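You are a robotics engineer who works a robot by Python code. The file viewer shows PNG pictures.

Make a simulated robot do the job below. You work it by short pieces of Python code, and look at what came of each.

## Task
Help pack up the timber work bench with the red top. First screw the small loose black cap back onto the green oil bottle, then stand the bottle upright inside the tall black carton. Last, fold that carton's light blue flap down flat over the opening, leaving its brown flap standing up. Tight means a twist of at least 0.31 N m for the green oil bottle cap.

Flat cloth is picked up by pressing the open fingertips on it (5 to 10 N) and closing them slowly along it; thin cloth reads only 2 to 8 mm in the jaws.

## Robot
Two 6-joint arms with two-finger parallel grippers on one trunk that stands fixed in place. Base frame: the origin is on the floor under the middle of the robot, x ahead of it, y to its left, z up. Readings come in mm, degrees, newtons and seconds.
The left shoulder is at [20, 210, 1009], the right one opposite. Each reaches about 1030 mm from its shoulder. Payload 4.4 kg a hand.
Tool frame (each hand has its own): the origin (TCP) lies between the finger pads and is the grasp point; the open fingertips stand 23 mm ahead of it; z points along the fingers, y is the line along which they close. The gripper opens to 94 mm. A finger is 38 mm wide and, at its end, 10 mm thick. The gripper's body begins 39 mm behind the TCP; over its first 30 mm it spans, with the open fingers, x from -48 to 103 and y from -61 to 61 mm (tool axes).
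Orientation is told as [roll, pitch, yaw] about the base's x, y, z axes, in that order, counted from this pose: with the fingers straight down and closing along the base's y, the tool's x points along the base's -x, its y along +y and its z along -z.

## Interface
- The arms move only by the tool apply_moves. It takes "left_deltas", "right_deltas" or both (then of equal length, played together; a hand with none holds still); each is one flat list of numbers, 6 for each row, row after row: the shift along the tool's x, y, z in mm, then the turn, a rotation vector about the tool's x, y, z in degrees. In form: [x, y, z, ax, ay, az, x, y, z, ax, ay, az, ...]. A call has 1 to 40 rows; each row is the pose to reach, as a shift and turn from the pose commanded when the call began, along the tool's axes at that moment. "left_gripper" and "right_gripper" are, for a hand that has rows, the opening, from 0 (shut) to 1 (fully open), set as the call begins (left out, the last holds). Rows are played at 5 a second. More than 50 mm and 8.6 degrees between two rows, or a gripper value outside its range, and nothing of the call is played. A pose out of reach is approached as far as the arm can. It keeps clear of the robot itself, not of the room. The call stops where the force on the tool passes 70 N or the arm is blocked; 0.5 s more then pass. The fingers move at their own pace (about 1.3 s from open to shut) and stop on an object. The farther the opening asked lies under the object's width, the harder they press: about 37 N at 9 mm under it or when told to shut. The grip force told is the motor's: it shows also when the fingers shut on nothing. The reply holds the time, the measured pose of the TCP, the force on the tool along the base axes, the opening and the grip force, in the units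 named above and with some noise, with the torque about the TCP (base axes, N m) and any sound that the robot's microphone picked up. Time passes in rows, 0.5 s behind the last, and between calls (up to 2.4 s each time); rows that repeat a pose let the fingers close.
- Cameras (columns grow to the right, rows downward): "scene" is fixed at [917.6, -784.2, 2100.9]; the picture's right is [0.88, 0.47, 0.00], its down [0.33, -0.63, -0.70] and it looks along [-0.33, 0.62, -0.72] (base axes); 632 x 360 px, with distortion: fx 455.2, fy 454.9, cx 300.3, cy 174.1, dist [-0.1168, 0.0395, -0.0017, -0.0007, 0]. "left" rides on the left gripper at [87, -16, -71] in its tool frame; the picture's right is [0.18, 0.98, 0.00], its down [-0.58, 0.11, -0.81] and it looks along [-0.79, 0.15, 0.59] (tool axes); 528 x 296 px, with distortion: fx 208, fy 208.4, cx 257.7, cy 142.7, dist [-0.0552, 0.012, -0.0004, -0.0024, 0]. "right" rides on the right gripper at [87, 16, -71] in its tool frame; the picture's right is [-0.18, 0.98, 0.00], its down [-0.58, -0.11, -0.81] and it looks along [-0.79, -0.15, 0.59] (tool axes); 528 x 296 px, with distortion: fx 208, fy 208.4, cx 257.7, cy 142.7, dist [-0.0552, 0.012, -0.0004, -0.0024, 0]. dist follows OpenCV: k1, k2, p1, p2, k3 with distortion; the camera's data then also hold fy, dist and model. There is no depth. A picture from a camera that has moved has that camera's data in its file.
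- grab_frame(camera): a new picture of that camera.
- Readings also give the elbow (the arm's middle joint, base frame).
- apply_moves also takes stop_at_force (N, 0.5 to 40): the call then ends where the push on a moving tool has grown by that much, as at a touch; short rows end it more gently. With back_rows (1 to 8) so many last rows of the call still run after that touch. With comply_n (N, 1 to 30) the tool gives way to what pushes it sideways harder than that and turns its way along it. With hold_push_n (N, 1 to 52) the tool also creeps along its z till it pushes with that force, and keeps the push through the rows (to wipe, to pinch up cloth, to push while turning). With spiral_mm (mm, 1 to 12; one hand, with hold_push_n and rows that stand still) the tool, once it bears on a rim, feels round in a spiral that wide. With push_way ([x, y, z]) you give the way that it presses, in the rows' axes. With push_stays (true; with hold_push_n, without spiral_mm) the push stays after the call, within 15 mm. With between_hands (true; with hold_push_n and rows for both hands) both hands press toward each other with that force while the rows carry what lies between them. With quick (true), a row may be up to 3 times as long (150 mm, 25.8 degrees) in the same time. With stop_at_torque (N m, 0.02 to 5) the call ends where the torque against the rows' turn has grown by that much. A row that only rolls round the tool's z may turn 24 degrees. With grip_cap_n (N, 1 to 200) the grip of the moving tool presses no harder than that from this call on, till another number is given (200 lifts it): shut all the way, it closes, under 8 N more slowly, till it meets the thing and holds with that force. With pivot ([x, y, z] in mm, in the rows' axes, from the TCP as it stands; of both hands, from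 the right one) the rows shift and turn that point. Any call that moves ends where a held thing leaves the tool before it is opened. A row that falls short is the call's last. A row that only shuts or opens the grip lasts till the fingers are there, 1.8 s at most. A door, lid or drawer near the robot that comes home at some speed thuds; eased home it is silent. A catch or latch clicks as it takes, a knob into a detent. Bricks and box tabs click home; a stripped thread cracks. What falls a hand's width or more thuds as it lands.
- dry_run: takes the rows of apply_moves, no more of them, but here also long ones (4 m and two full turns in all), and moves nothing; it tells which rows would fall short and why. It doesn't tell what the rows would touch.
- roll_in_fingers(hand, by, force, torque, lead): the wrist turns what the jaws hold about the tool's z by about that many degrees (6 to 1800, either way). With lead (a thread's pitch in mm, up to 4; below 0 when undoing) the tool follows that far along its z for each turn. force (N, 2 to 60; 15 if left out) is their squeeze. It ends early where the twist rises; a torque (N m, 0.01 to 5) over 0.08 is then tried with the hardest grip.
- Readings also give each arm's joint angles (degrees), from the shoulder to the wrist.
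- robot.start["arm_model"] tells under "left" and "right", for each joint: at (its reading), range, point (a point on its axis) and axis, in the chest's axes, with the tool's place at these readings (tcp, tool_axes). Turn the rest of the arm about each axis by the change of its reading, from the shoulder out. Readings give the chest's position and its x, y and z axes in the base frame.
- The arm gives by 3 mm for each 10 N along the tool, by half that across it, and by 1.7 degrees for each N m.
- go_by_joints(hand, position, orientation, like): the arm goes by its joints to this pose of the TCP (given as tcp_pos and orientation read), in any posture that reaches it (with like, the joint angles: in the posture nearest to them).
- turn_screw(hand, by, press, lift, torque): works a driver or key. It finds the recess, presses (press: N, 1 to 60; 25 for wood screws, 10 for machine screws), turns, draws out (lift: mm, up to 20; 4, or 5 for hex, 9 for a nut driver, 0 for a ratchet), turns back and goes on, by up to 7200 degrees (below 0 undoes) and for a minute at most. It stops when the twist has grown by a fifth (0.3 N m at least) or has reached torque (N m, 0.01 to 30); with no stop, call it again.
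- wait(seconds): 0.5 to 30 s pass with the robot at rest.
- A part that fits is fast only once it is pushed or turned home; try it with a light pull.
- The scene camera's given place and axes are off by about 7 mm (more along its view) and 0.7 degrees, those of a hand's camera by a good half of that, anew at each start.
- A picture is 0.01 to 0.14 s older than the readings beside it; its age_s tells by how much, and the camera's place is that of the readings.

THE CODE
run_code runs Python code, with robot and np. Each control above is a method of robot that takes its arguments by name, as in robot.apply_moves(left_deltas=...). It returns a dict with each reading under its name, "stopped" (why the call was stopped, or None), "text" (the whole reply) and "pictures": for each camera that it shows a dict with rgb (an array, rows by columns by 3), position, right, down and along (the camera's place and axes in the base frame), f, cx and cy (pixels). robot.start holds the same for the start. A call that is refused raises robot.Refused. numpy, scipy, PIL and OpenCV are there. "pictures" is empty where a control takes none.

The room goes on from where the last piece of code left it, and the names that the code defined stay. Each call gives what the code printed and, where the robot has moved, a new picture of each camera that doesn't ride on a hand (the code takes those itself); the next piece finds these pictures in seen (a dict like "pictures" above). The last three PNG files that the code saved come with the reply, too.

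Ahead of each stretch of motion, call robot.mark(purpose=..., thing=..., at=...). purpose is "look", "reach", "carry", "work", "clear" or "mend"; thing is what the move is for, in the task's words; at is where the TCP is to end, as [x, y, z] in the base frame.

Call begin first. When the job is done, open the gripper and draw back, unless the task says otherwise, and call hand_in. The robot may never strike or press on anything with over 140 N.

Request:
begin()

```text
The code runs in /workdir/runs/start0.
clock: 0.0
left_tcp_pos: [504.4, 160.6, 1392.6]
left_orientation: [0.0, -0.1, -9.0]
left_wrist_force: [0.4, -0.3, -0.6]
left_torque: [0.03, -0.03, 0.02]
left_gripper_width: 94.1
left_gripper_force: 0.1
left_joint angles: [-33.4, 16.0, 0.0, 72.5, -17.2, 102.3, 22.3]
left_elbow: [158.2, 274.1, 1450.5]
right_tcp_pos: [451.8, -276.9, 1440.6]
right_orientation: [0.1, -0.2, -8.9]
right_wrist_force: [1.1, -0.5, -0.3]
right_torque: [0.0, 0.01, 0.0]
right_gripper_width: 94.2
right_gripper_force: 0.1
right_joint angles: [-27.0, 7.4, 0.0, 71.0, -18.9, 109.8, 30.7]
right_elbow: [111.0, -323.4, 1456.9]
chest position: [0.2, -0.6, 1008.5]
chest axes: [[1.0, 0.0, 0.0], [0.0, 1.0, 0.0], [0.0, 0.0, 1.0]]
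at 0 s; pictures: scene
```

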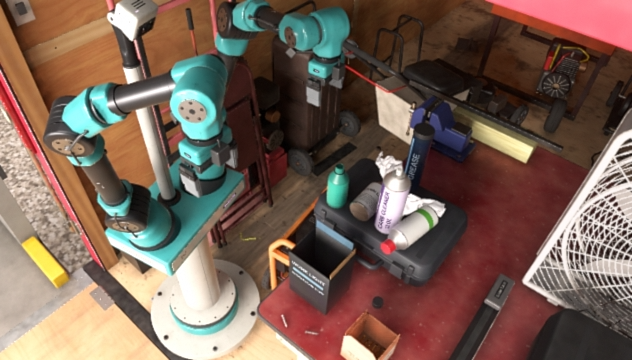

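```python
import cv2, json
from PIL import Image
print(robot.start.keys())
print(robot.start['arm_model'])
def save(p,name,scale=2,crop=None):
    im=Image.fromarray(p['rgb'])
    if crop: im=im.crop(crop)
    im=im.resize((int(im.width*scale),int(im.height*scale)),Image.LANCZOS); im.save(name)
P0={}
for c in ['scene','left','right']:
    r=robot.grab_frame(camera=c)
    P0[c]=r['pictures'][c]
    print({k:v for k,v in P0[c].items() if k!='rgb'})
save(P0['scene'],'s.png',5,(240,120,480,360))
save(P0['left'],'l.png',2.5)
save(P0['right'],'r.png',2.5)
```

```text
dict_keys(['stopped', 'text', 'clock', 'left_tcp_pos', 'left_orientation', 'left_wrist_force', 'left_torque', 'left_gripper_width', 'left_gripper_force', 'left_joint angles', 'left_elbow', 'right_tcp_pos', 'right_orientation', 'right_wrist_force', 'right_torque', 'right_gripper_width', 'right_gripper_force', 'right_joint angles', 'right_elbow', 'chest position', 'chest axes', 'pictures', 'arm_model'])
{'left': {'at': [-33.41, 15.97, 0.0, 72.45, -17.17, 102.29, 22.3], 'range': [[-129.0, 129.0], [-84.0, 118.0], [0.0, 0.0], [2.0, 147.0], [-164.0, 164.0], [-115.0, 115.0], [-172.0, 172.0]], 'point': [[20.0, 148.4, -167.7], [20.0, 209.6, 0.0], [52.2, 235.9, 134.0], [160.3, 273.0, 443.4], [258.3, 227.4, 507.2], [505.1, 160.0, 561.4], [505.3, 160.0, 491.4]], 'axis': [[0.0, 0.3429, 0.9394], [0.5506, 0.7842, -0.2862], [0.0, 0.0, 0.0], [0.5506, 0.7842, -0.2862], [-0.8345, 0.5076, -0.2146], [0.5193, 0.8546, 0.0023], [-0.0028, -0.001, 1.0]], 'slides': [False, False, False, False, False, False, False], 'tcp': [505.6, 160.1, 384.4], 'tool_axes': [[-0.9878, 0.1561, -0.0026], [0.1561, 0.9877, 0.0014], [0.0028, 0.001, -1.0]]}, 'right': {'at': [-27.03, 7.38, 0.0, 71.04, -18.94, 109.79, 30.73], 'range': [[-129.0, 129.0], [-84.0, 118.0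], [0.0, 0.0], [2.0, 147.0], [-164.0, 164.0], [-115.0, 115.0], [-172.0, 172.0]], 'point': [[20.0, -148.4, -167.7], [20.0, -209.6, 0.0], [36.0, -249.6, 133.5], [109.7, -323.8, 446.4], [205.8, -299.7, 523.3], [451.8, -277.3, 609.2], [452.0, -277.2, 539.2]], 'axis': [[0.0, 0.3429, -0.9394], [-0.4545, 0.8368, 0.3054], [0.0, 0.0, 0.0], [-0.4545, 0.8368, 0.3054], [0.8726, 0.3494, 0.3413], [-0.3718, 0.9283, 0.0004], [0.0026, 0.0014, -1.0]], 'slides': [False, False, False, False, False, False, False], 'tcp': [452.3, -277.0, 432.2], 'tool_axes': [[-0.988, 0.1548, -0.0024], [0.1548, 0.9879, 0.0018], [0.0026, 0.0014, -1.0]]}}
{'position': array([ 917.6, -784.2, 2100.9]), 'right': array([0.8844, 0.4667, 0.    ]), 'down': array([ 0.3343, -0.6335, -0.6978]), 'along': array([-0.3257,  0.6172, -0.7163]), 'f': 455.2, 'cx': 300.3, 'cy': 174.1, 'fy': 454.9, 'dist': array([-0.1168,  0.0395, -0.0017, -0.0007,  0.    ]), 'model': 'radial', 'age_s': 0.092}
{'position': array([ 417.8,  157.1, 1463.8]), 'right': array([-2.800e-02,  9.996e-01,  7.000e-04]), 'down': array([0.5889, 0.0159, 0.808 ]), 'along': array([ 0.8077,  0.0231, -0.5892]), 'f': 208.0, 'cx': 257.7, 'cy': 142.7, 'fy': 208.4, 'dist': array([-0.0552,  0.012 , -0.0004, -0.0024,  0.    ]), 'model': 'radial', 'age_s': 0.097}
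{'position': array([ 368.1, -247. , 1512.6]), 'right': array([0.3346, 0.9424, 0.0019]), 'down': array([ 0.5548, -0.1987,  0.8079]), 'along': array([ 0.7617, -0.2693, -0.5893]), 'f': 208.0, 'cx': 257.7, 'cy': 142.7, 'fy': 208.4, 'dist': array([-0.0552,  0.012 , -0.0004, -0.0024,  0.    ]), 'model': 'radial', 'age_s': 0.102}
at 0 s; pictures: s.png, l.png, r.png
```

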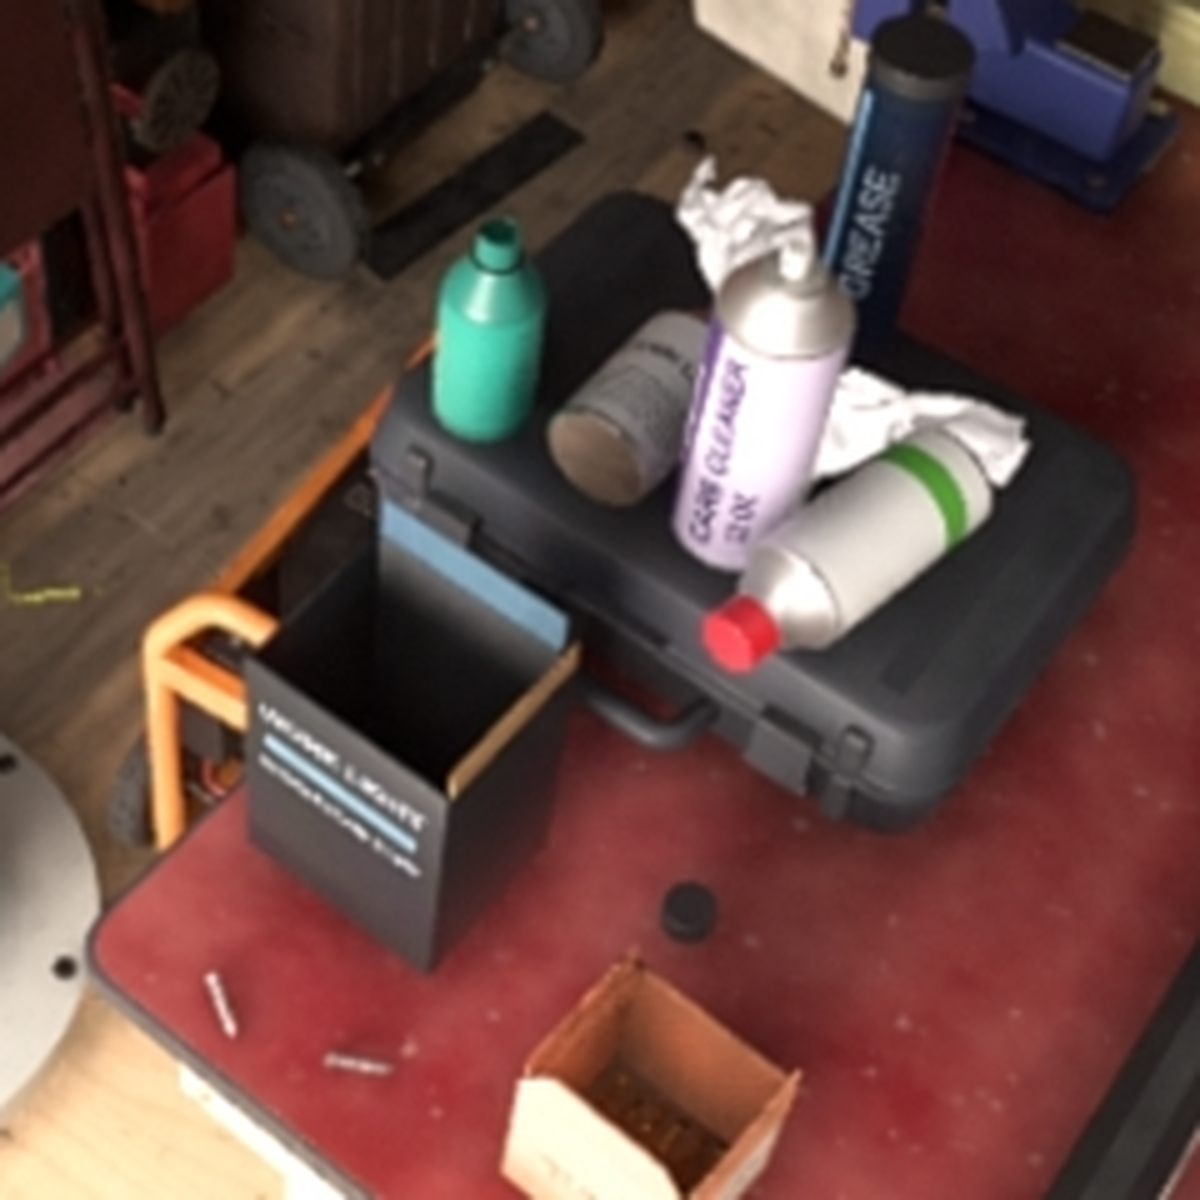

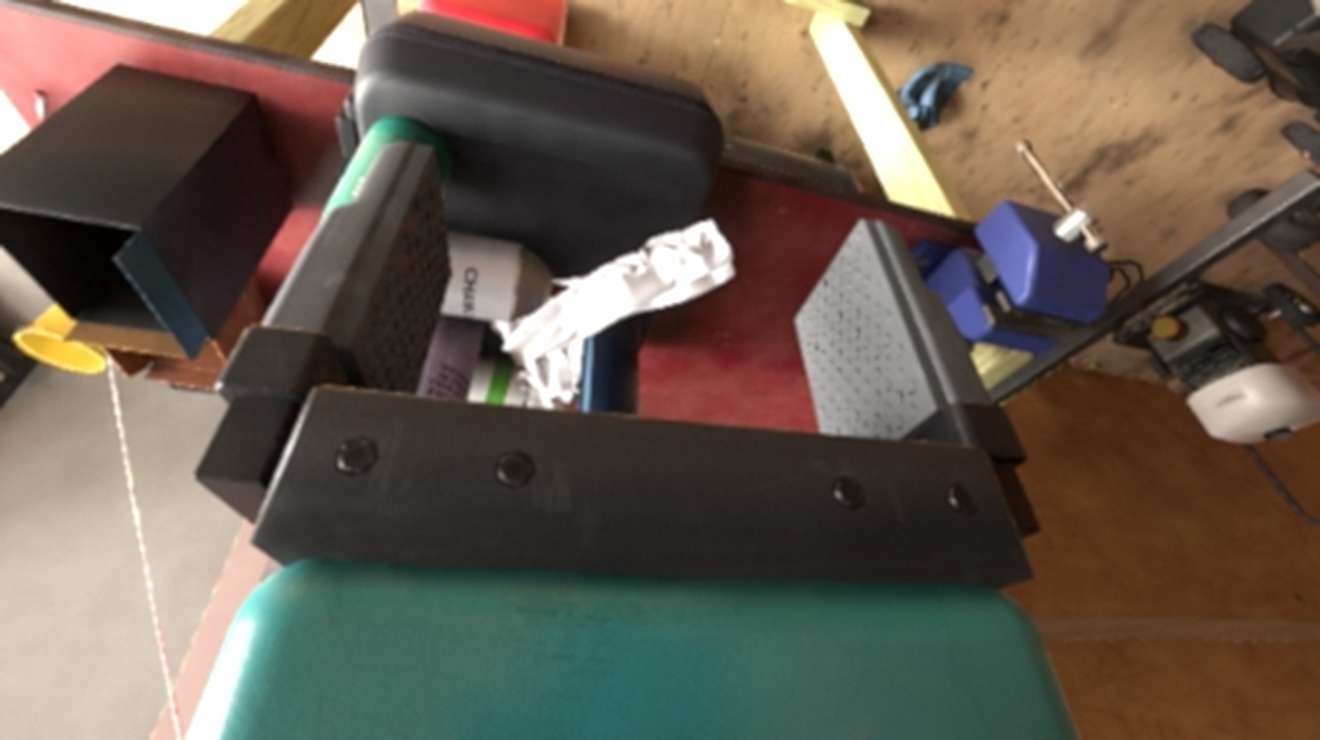

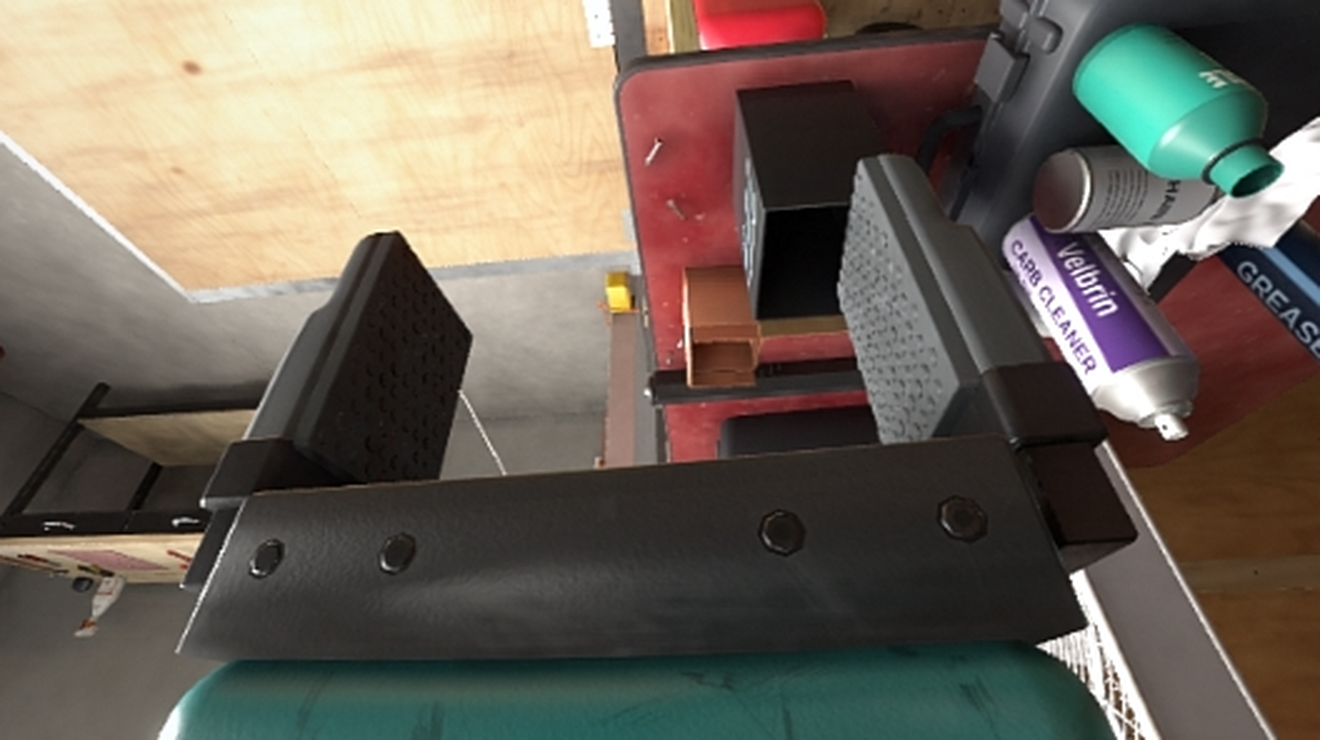

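```python
from scipy.spatial.transform import Rotation as Rot
from scipy.optimize import least_squares
np.set_printoptions(precision=1,suppress=True)
def K(p): return np.array([[p['f'],0,p['cx']],[0,p['fy'],p['cy']],[0,0,1.]])
def Rc(p): return np.array([p['right'],p['down'],p['along']]).T
def ray(p,uv):
    x=cv2.undistortPointsIter(np.array([[uv]],float),K(p),np.array(p['dist'],float),None,None,(3,100,1e-9))[0,0]
    d=Rc(p)@np.array([x[0],x[1],1]); return np.array(p['position'],float),d/np.linalg.norm(d)
def proj(p,X):
    X=np.atleast_2d(np.array(X,float)); Xc=(X-p['position'])@Rc(p)
    return cv2.projectPoints(Xc,np.zeros(3),np.zeros(3),K(p),np.array(p['dist'],float))[0][:,0]
def tri(*obs):
    A=np.zeros((3,3));b=np.zeros(3);rs=[ray(p,uv) for p,uv in obs]
    for o,d in rs:
        M=np.eye(3)-np.outer(d,d);A+=M;b+=M@o
    X=np.linalg.solve(A,b)
    return X,np.array([np.linalg.norm(np.cross(X-o,d)) for o,d in rs])
def onz(p,uv,z):
    o,d=ray(p,uv); return o+d*(z-o[2])/d[2]
def grid(p,name,crop,scale,step=10,gamma=1.0,pts=None):
    a=p['rgb'].astype(float)/255
    a=(a**gamma*255).astype(np.uint8)
    im=Image.fromarray(a).crop(crop); im=np.array(im.resize((int(im.width*scale),int(im.height*scale)),Image.BICUBIC))
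    x0,y0,x1,y1=crop
    for x in range(-(-x0//step)*step,x1,step):
        X=int((x-x0+.5)*scale); cv2.line(im,(X,0),(X,8),(255,255,0),1); cv2.putText(im,str(x),(X-12,20),0,.4,(255,255,0),1)
        for y in range(-(-y0//step)*step,y1,step):
            cv2.circle(im,(X,int((y-y0+.5)*scale)),1,(255,255,0),-1)
    for y in range(-(-y0//step)*step,y1,step):
        Y=int((y-y0+.5)*scale); cv2.putText(im,str(y),(2,Y+4),0,.4,(255,255,0),1)
    if pts is not None:
        for u,v in pts: cv2.circle(im,(int((u-x0+.5)*scale),int((v-y0+.5)*scale)),2,(255,0,255),-1)
    Image.fromarray(im).save(name)
def avg(c,n=6):
    ps=[robot.grab_frame(camera=c)['pictures'][c] for i in range(n)]
    q=dict(ps[-1]); q['rgb']=np.mean([p['rgb'] for p in ps],0).round().astype(np.uint8)
    for k in ['position','right','down','along']: q[k]=np.mean([p[k] for p in ps],0)
    return q
P0={c:avg(c) for c in ['scene','left','right']}
grid(P0['scene'],'s.png',(270,150,400,325),7,gamma=.6)
grid(P0['left'],'l.png',(0,0,200,170),7,gamma=.6)
grid(P0['right'],'r.png',(235,0,528,180),5,gamma=.6)
```

```text
at 0 s; pictures: s.png, l.png, r.png
```

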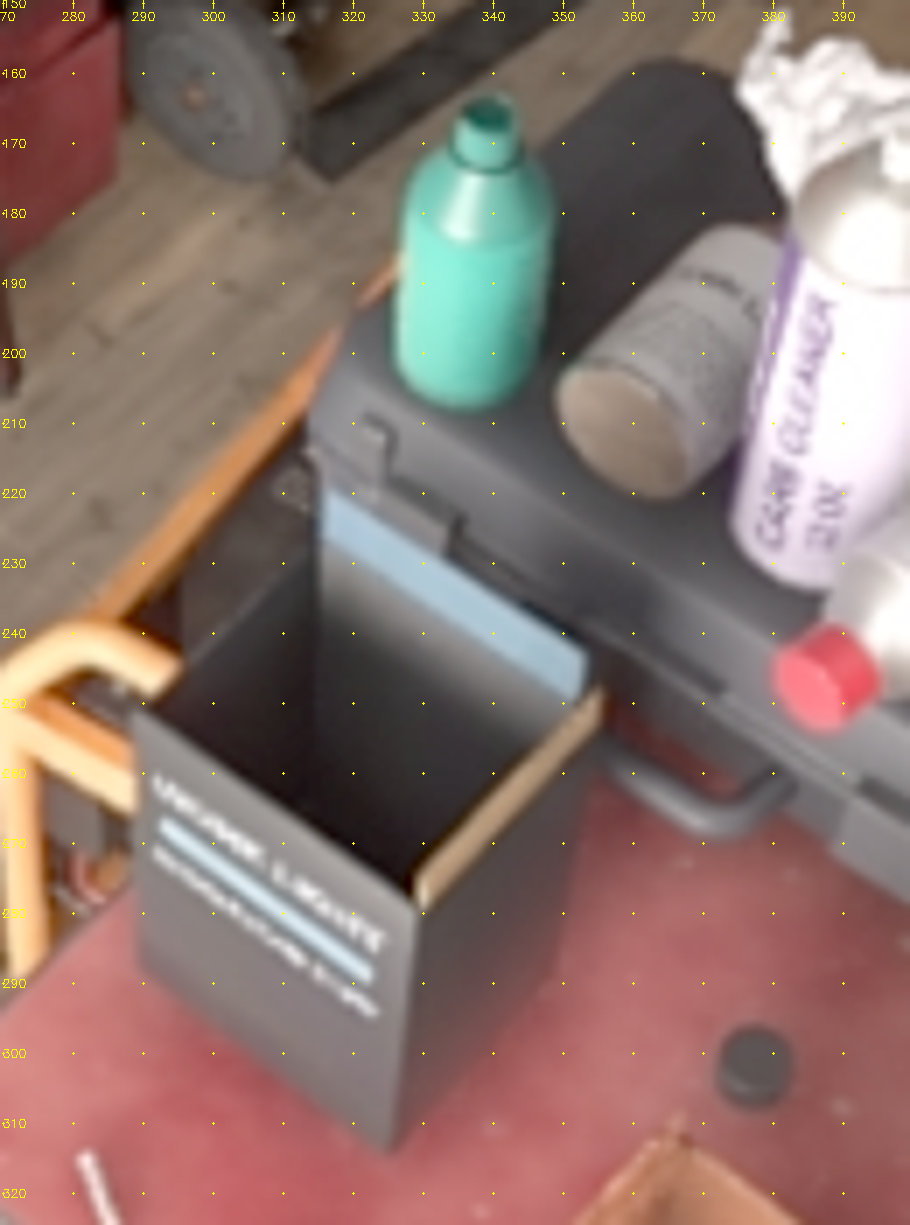

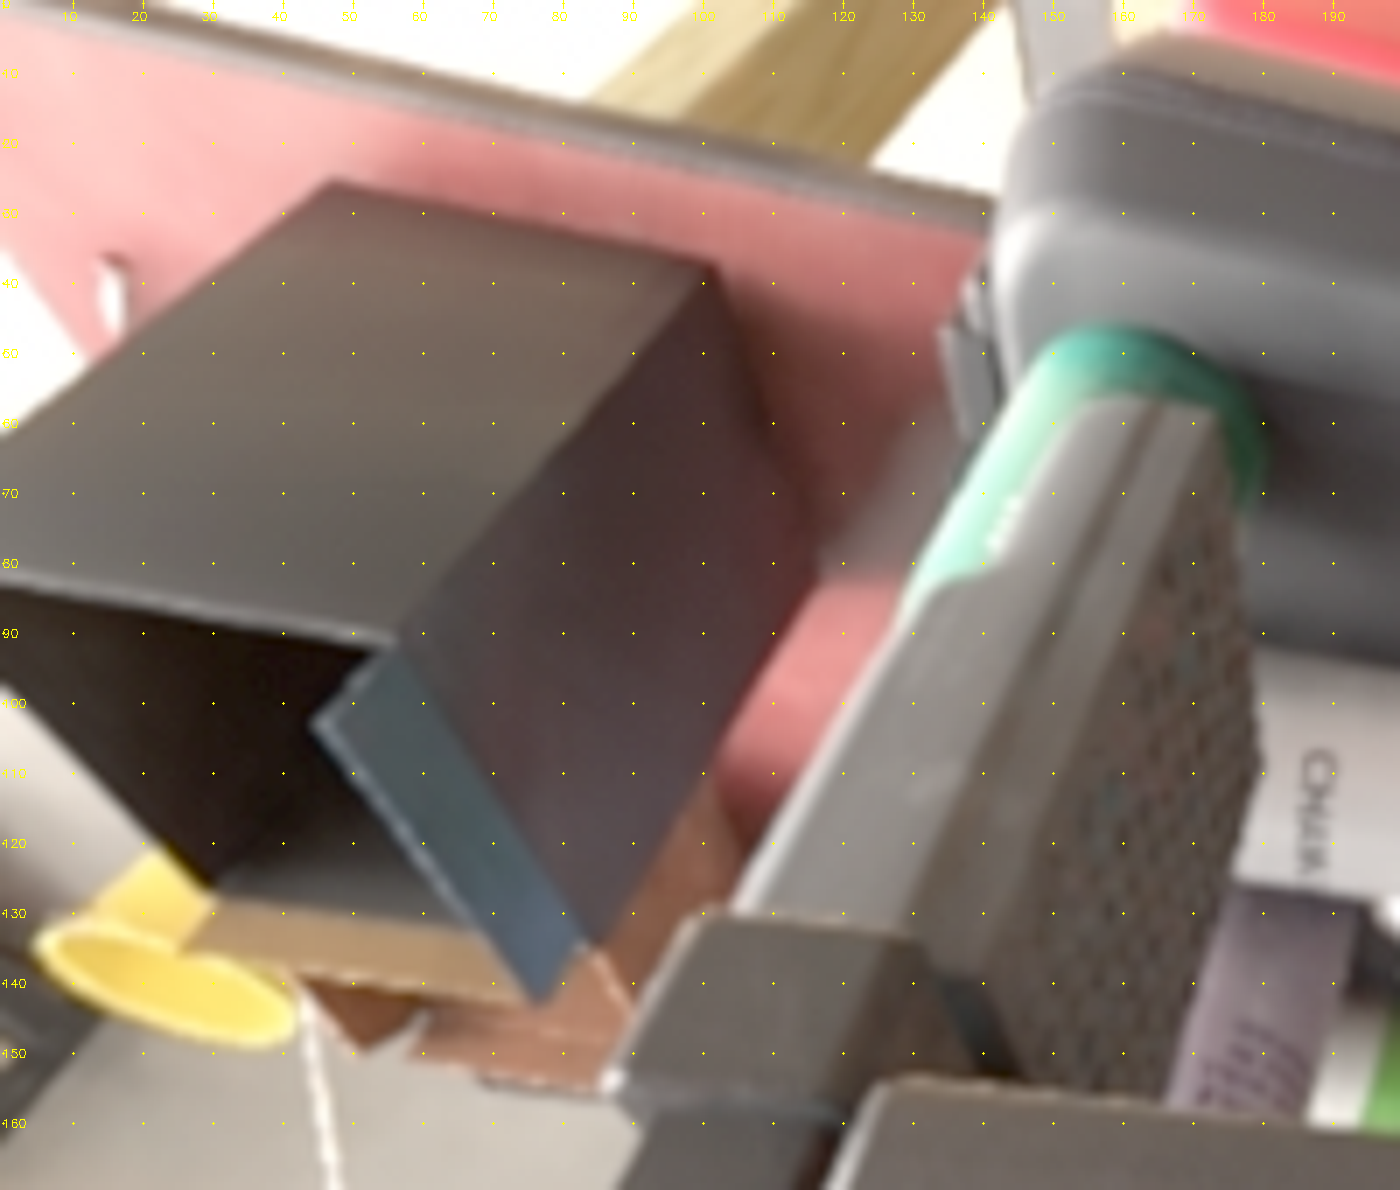

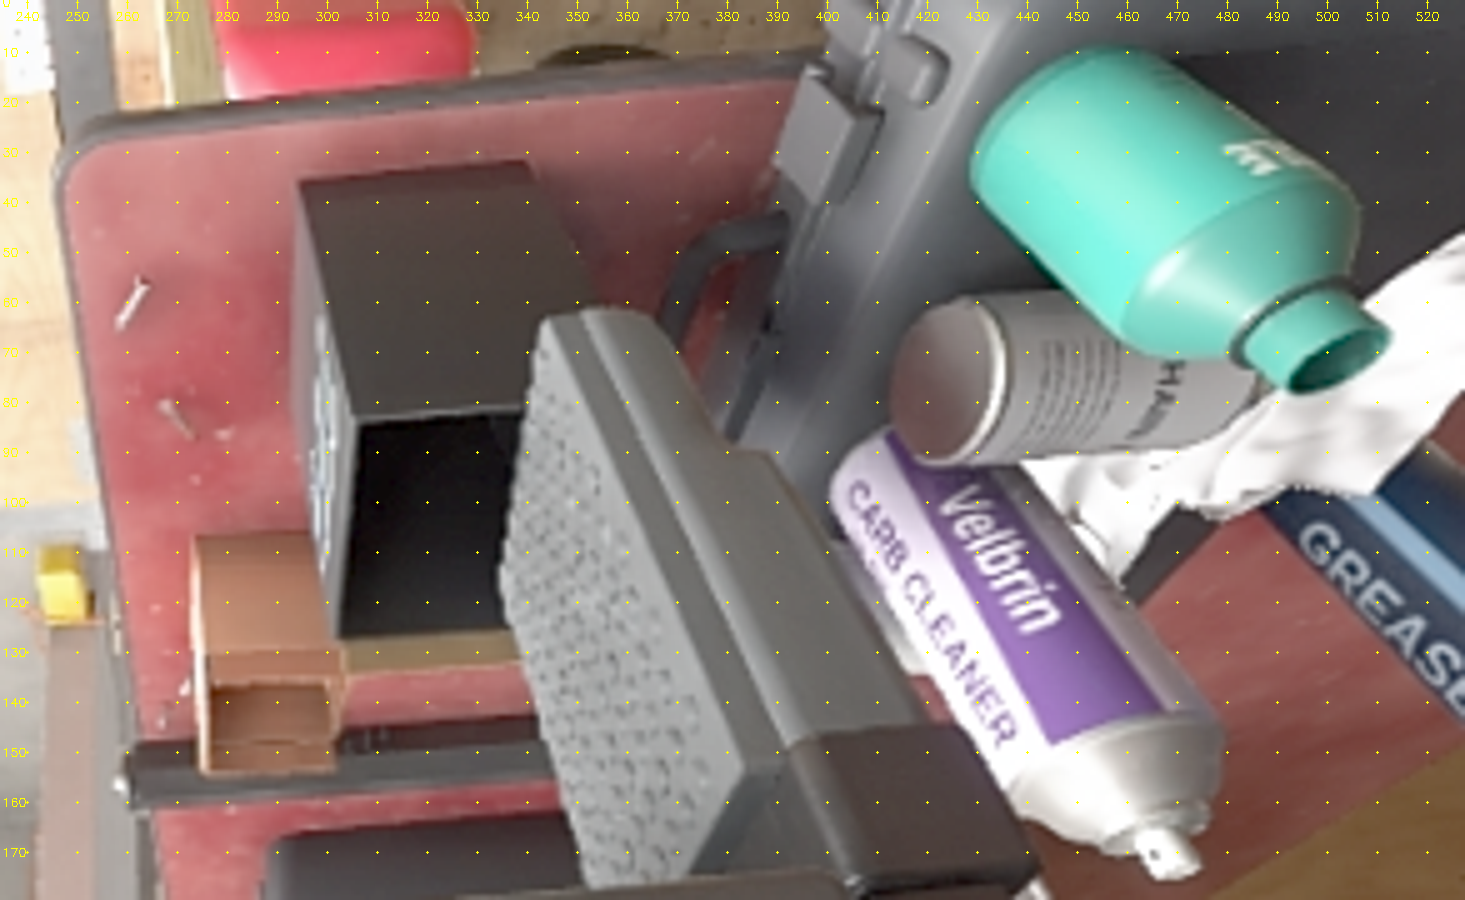

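```python
S,L,R=P0['scene'],P0['left'],P0['right']
pts={
'mouth':[(S,(339.3,166.2)),(R,(502.2,71.6))],
'cart bot -x-y':[(S,(289.3,287.5)),(R,(294.3,35.6)),(L,(46.5,24.8))],
'cart bot -x+y':[(R,(340,31.6)),(L,(101.5,37.3))],
'cart top -x-y':[(S,(288.7,250.3)),(R,(305.3,83.2))],
'cart top -x+y':[(S,(315.3,226.5)),(L,(56.3,91))],
'cart top +x-y':[(S,(329.3,279.3)),(R,(301.8,127.4)),(L,(30.5,127.8))],
'cart top +x+y':[(S,(353,250.5)),(L,(84,135))],
'blue tip -x':[(S,(316.3,219)),(L,(44,102.5))],
'blue tip +x':[(S,(353.3,243)),(L,(76.5,143.3))],
'brown tip -y':[(S,(329.5,275)),(R,(302.7,134.6)),(L,(24.5,135.7))],
'carb nozzle':[(S,(399,170)),(R,(470,173))],
'screw1 head':[(S,(281.8,315)),(R,(262.7,57)),(L,(15.2,38))],
'screw1 tip':[(S,(286,326.5)),(R,(258,65))],
'screw2 head':[(S,(305.5,331.7)),(R,(267.5,80.5))],
'chain bottom':[(S,(358.5,211.3)),(R,(423.5,75.5))],
}
for k,v in pts.items(): print(k,*tri(*v))
grid(P0['scene'],'s.png',(250,60,632,360),3.6,20,gamma=.7)
```

```text
mouth [ 618.6    0.7 1283.6] [6.8 6.8]
cart bot -x-y [ 608.4 -250.9 1047.6] [5.7 6.8 1.4]
cart bot -x+y [ 628.7 -148.8 1057.7] [1.8 1.8]
cart top -x-y [ 609.3 -249.5 1216.4] [5.4 5.4]
cart top -x+y [ 631.9 -157.3 1210.5] [3. 3.]
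cart top +x-y [ 726.3 -275.4 1214. ] [4.5 5.6 1.7]
cart top +x+y [ 742.4 -181.6 1213. ] [2.4 2.4]
blue tip -x [ 631.5 -157.  1239.1] [1.1 1.1]
blue tip +x [ 738.4 -179.9 1237.7] [0.7 0.7]
brown tip -y [ 726.7 -275.9 1233.2] [5.  5.8 1.8]
carb nozzle [ 772.8  -11.3 1353.2] [6.9 6.9]
screw1 head [ 632.2 -332.3 1053.1] [5.2 5.6 0.7]
screw1 tip [ 654.5 -351.7 1045.7] [4.9 4.9]
screw2 head [ 704.2 -342.8 1050.2] [5.3 5.3]
chain bottom [ 696.5  -28.5 1177.3] [7.3 7.3]
at 0 s; pictures: s.png
```

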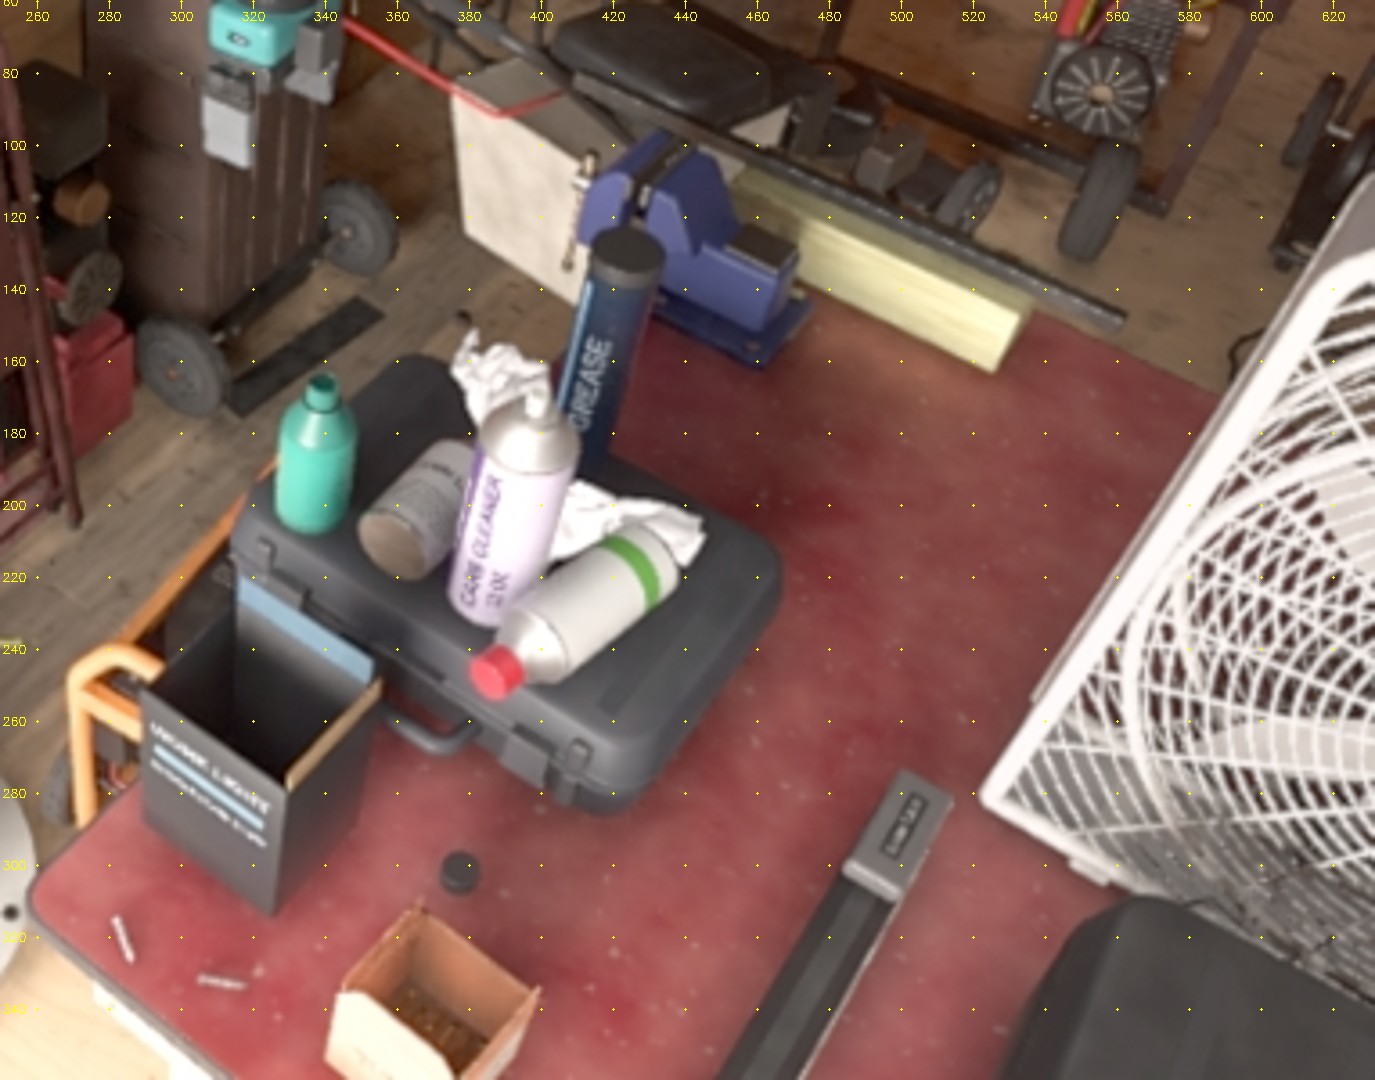

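```python
print('cap',onz(S,(377.3,301.8),1058))
for k,uv,z in [('boxtop far',(366.5,311),1130),('boxtop r',(399,334),1130),('boxtop l',(344.5,335),1130),('box bot l',(340.5,352),1050),('case corner',(418,286),1050),('handle',(372,267),1100),('redcap',(388,246),1185),('grease top',(424,130),1380)]:
    print(k,onz(S,uv,z))
AM=robot.start['arm_model']; CH=np.array(robot.start['chest position'])
def fk(h,q):
    m=AM[h]; T=np.eye(4); pts=[];axs=[]
    for i in range(7):
        p=np.array(m['point'][i]);a=np.array(m['axis'][i])
        pts.append(T[:3,:3]@p+T[:3,3]+CH); axs.append(T[:3,:3]@a)
        if np.linalg.norm(a)>0:
            Rm=Rot.from_rotvec(a/np.linalg.norm(a)*np.radians(q[i]-m['at'][i])).as_matrix()
            D=np.eye(4);D[:3,:3]=Rm;D[:3,3]=p-Rm@p;T=T@D
    return T[:3,:3]@np.array(m['tcp'])+T[:3,3]+CH, T[:3,:3]@np.array(m['tool_axes']).T, np.array(pts),np.array(axs)
R0=np.diag([-1.,1,-1])
def ori(r,p,y): return Rot.from_euler('xyz',[r,p,y],degrees=True).as_matrix()@R0
def rpy(Rm): return Rot.from_matrix(Rm@R0).as_euler('xyz',degrees=True)
def ik(h,pos,Rm,q0=None):
    m=AM[h]; idx=[0,1,3,4,5,6]; q0=np.array(m['at'] if q0 is None else q0,float)
    rg=np.array(m['range'])[idx]
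    def f(x):
        q=np.zeros(7);q[idx]=x;p,Rr,_,_=fk(h,q)
        return np.r_[p-pos,200*Rot.from_matrix(Rr@Rm.T).as_rotvec()]
    s=least_squares(f,np.clip(q0[idx],rg[:,0]+.01,rg[:,1]-.01),bounds=(rg[:,0],rg[:,1]))
    q=np.zeros(7);q[idx]=s.x;return q,np.linalg.norm(s.fun)
c=onz(S,(377.3,301.8),1058)
q,e=ik('right',[c[0],c[1],1076],ori(0,0,0));print(q,e);print(fk('right',q)[2])
allp=[]
for h in ['left','right']:
    p,Rm,pp,ax=fk(h,AM[h]['at']); allp+=list(pp)+[p]
    for sx in(-19,19):
        for sy in (-57,-47,47,57): allp.append(p+Rm@[sx,sy,23])
grid(S,'s.png',(30,0,370,270),4.2,20,gamma=.7,pts=proj(S,allp))
```

```text
cap [ 827.8 -195.1 1058. ]
boxtop far [ 820.4 -269.7 1130. ]
boxtop r [ 908.  -289.3 1130. ]
boxtop l [ 799.3 -347.4 1130. ]
box bot l [ 798.9 -355.  1050. ]
case corner [ 906.3  -98.4 1050. ]
handle [ 782.3 -131.6 1100. ]
redcap [ 806.3 -112.6 1185. ]
grease top [ 789.   113.7 1380. ]
[-11.6  64.5   0.   26.2 -19.7  93.3  11.2] 1.6923817377854853e-12
[[  20.2 -149.   840.8]
 [  20.2 -210.2 1008.5]
 [ 144.2 -207.  1074. ]
 [ 450.9 -183.5 1193.3]
 [ 567.5 -174.5 1238.6]
 [ 827.8 -195.2 1253. ]
 [ 827.8 -195.2 1183. ]]
at 0 s; pictures: s.png
```

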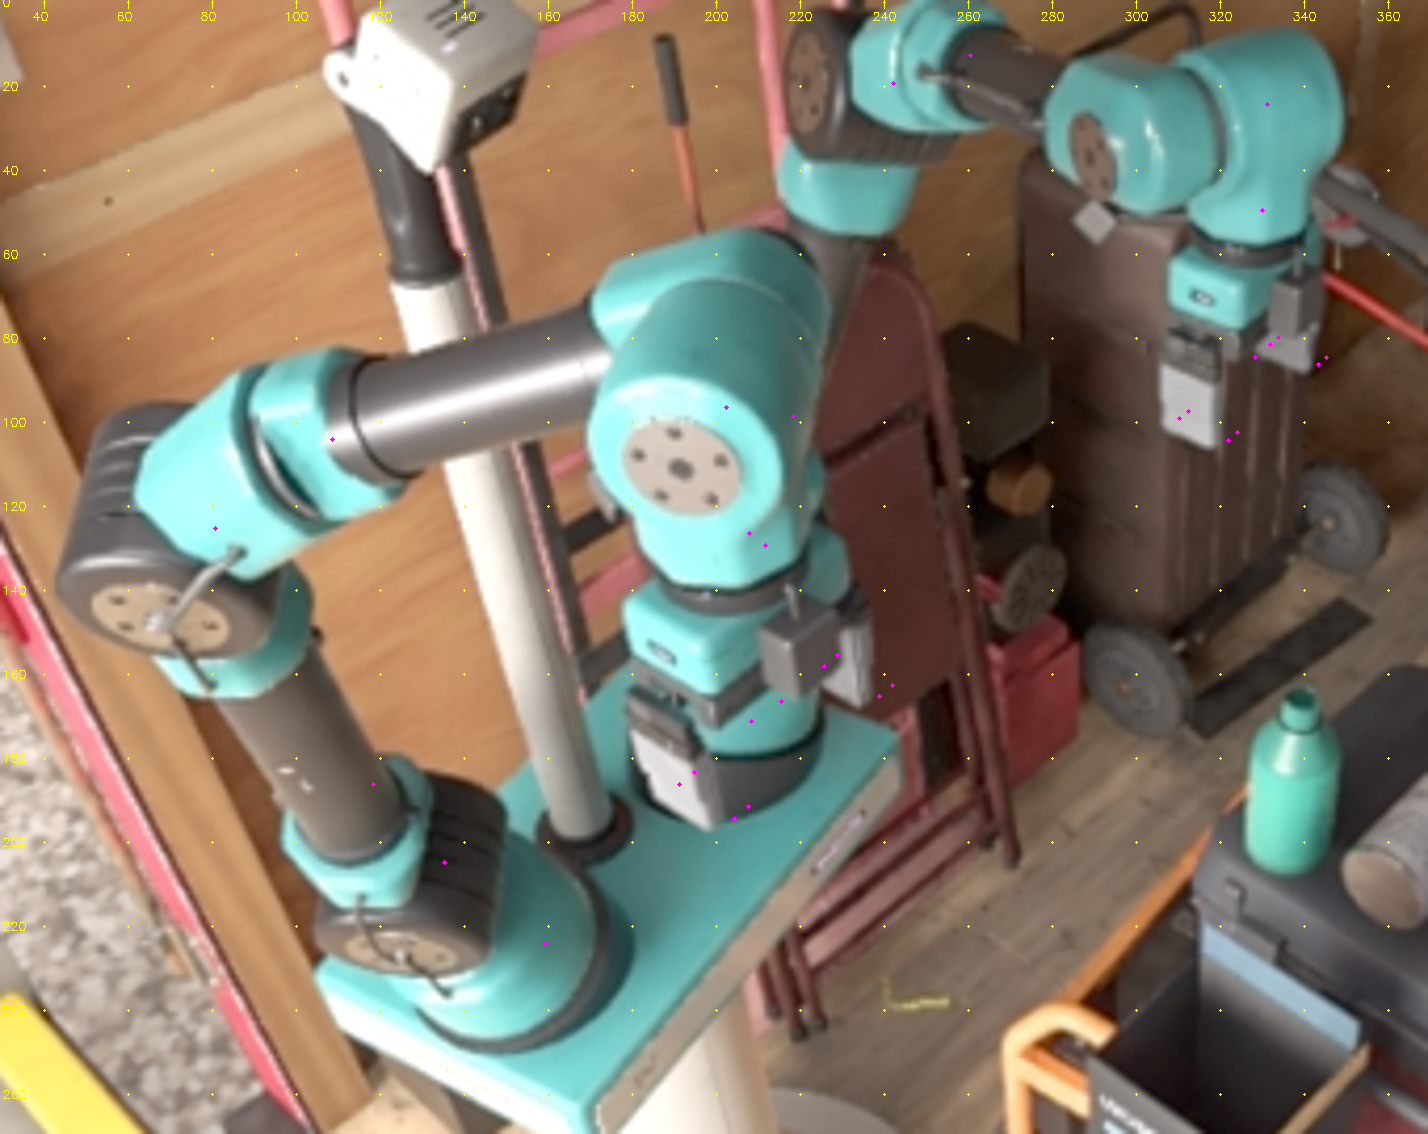

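```python
S=avg('scene',16)
grid(S,'a.png',(160,45,260,205),8,10,gamma=.8)
grid(S,'b.png',(205,0,355,115),9,10,gamma=.8)
grid(S,'c.png',(255,270,420,360),9,10,gamma=.9)
```

```text
at 0 s; pictures: a.png, b.png, c.png
```

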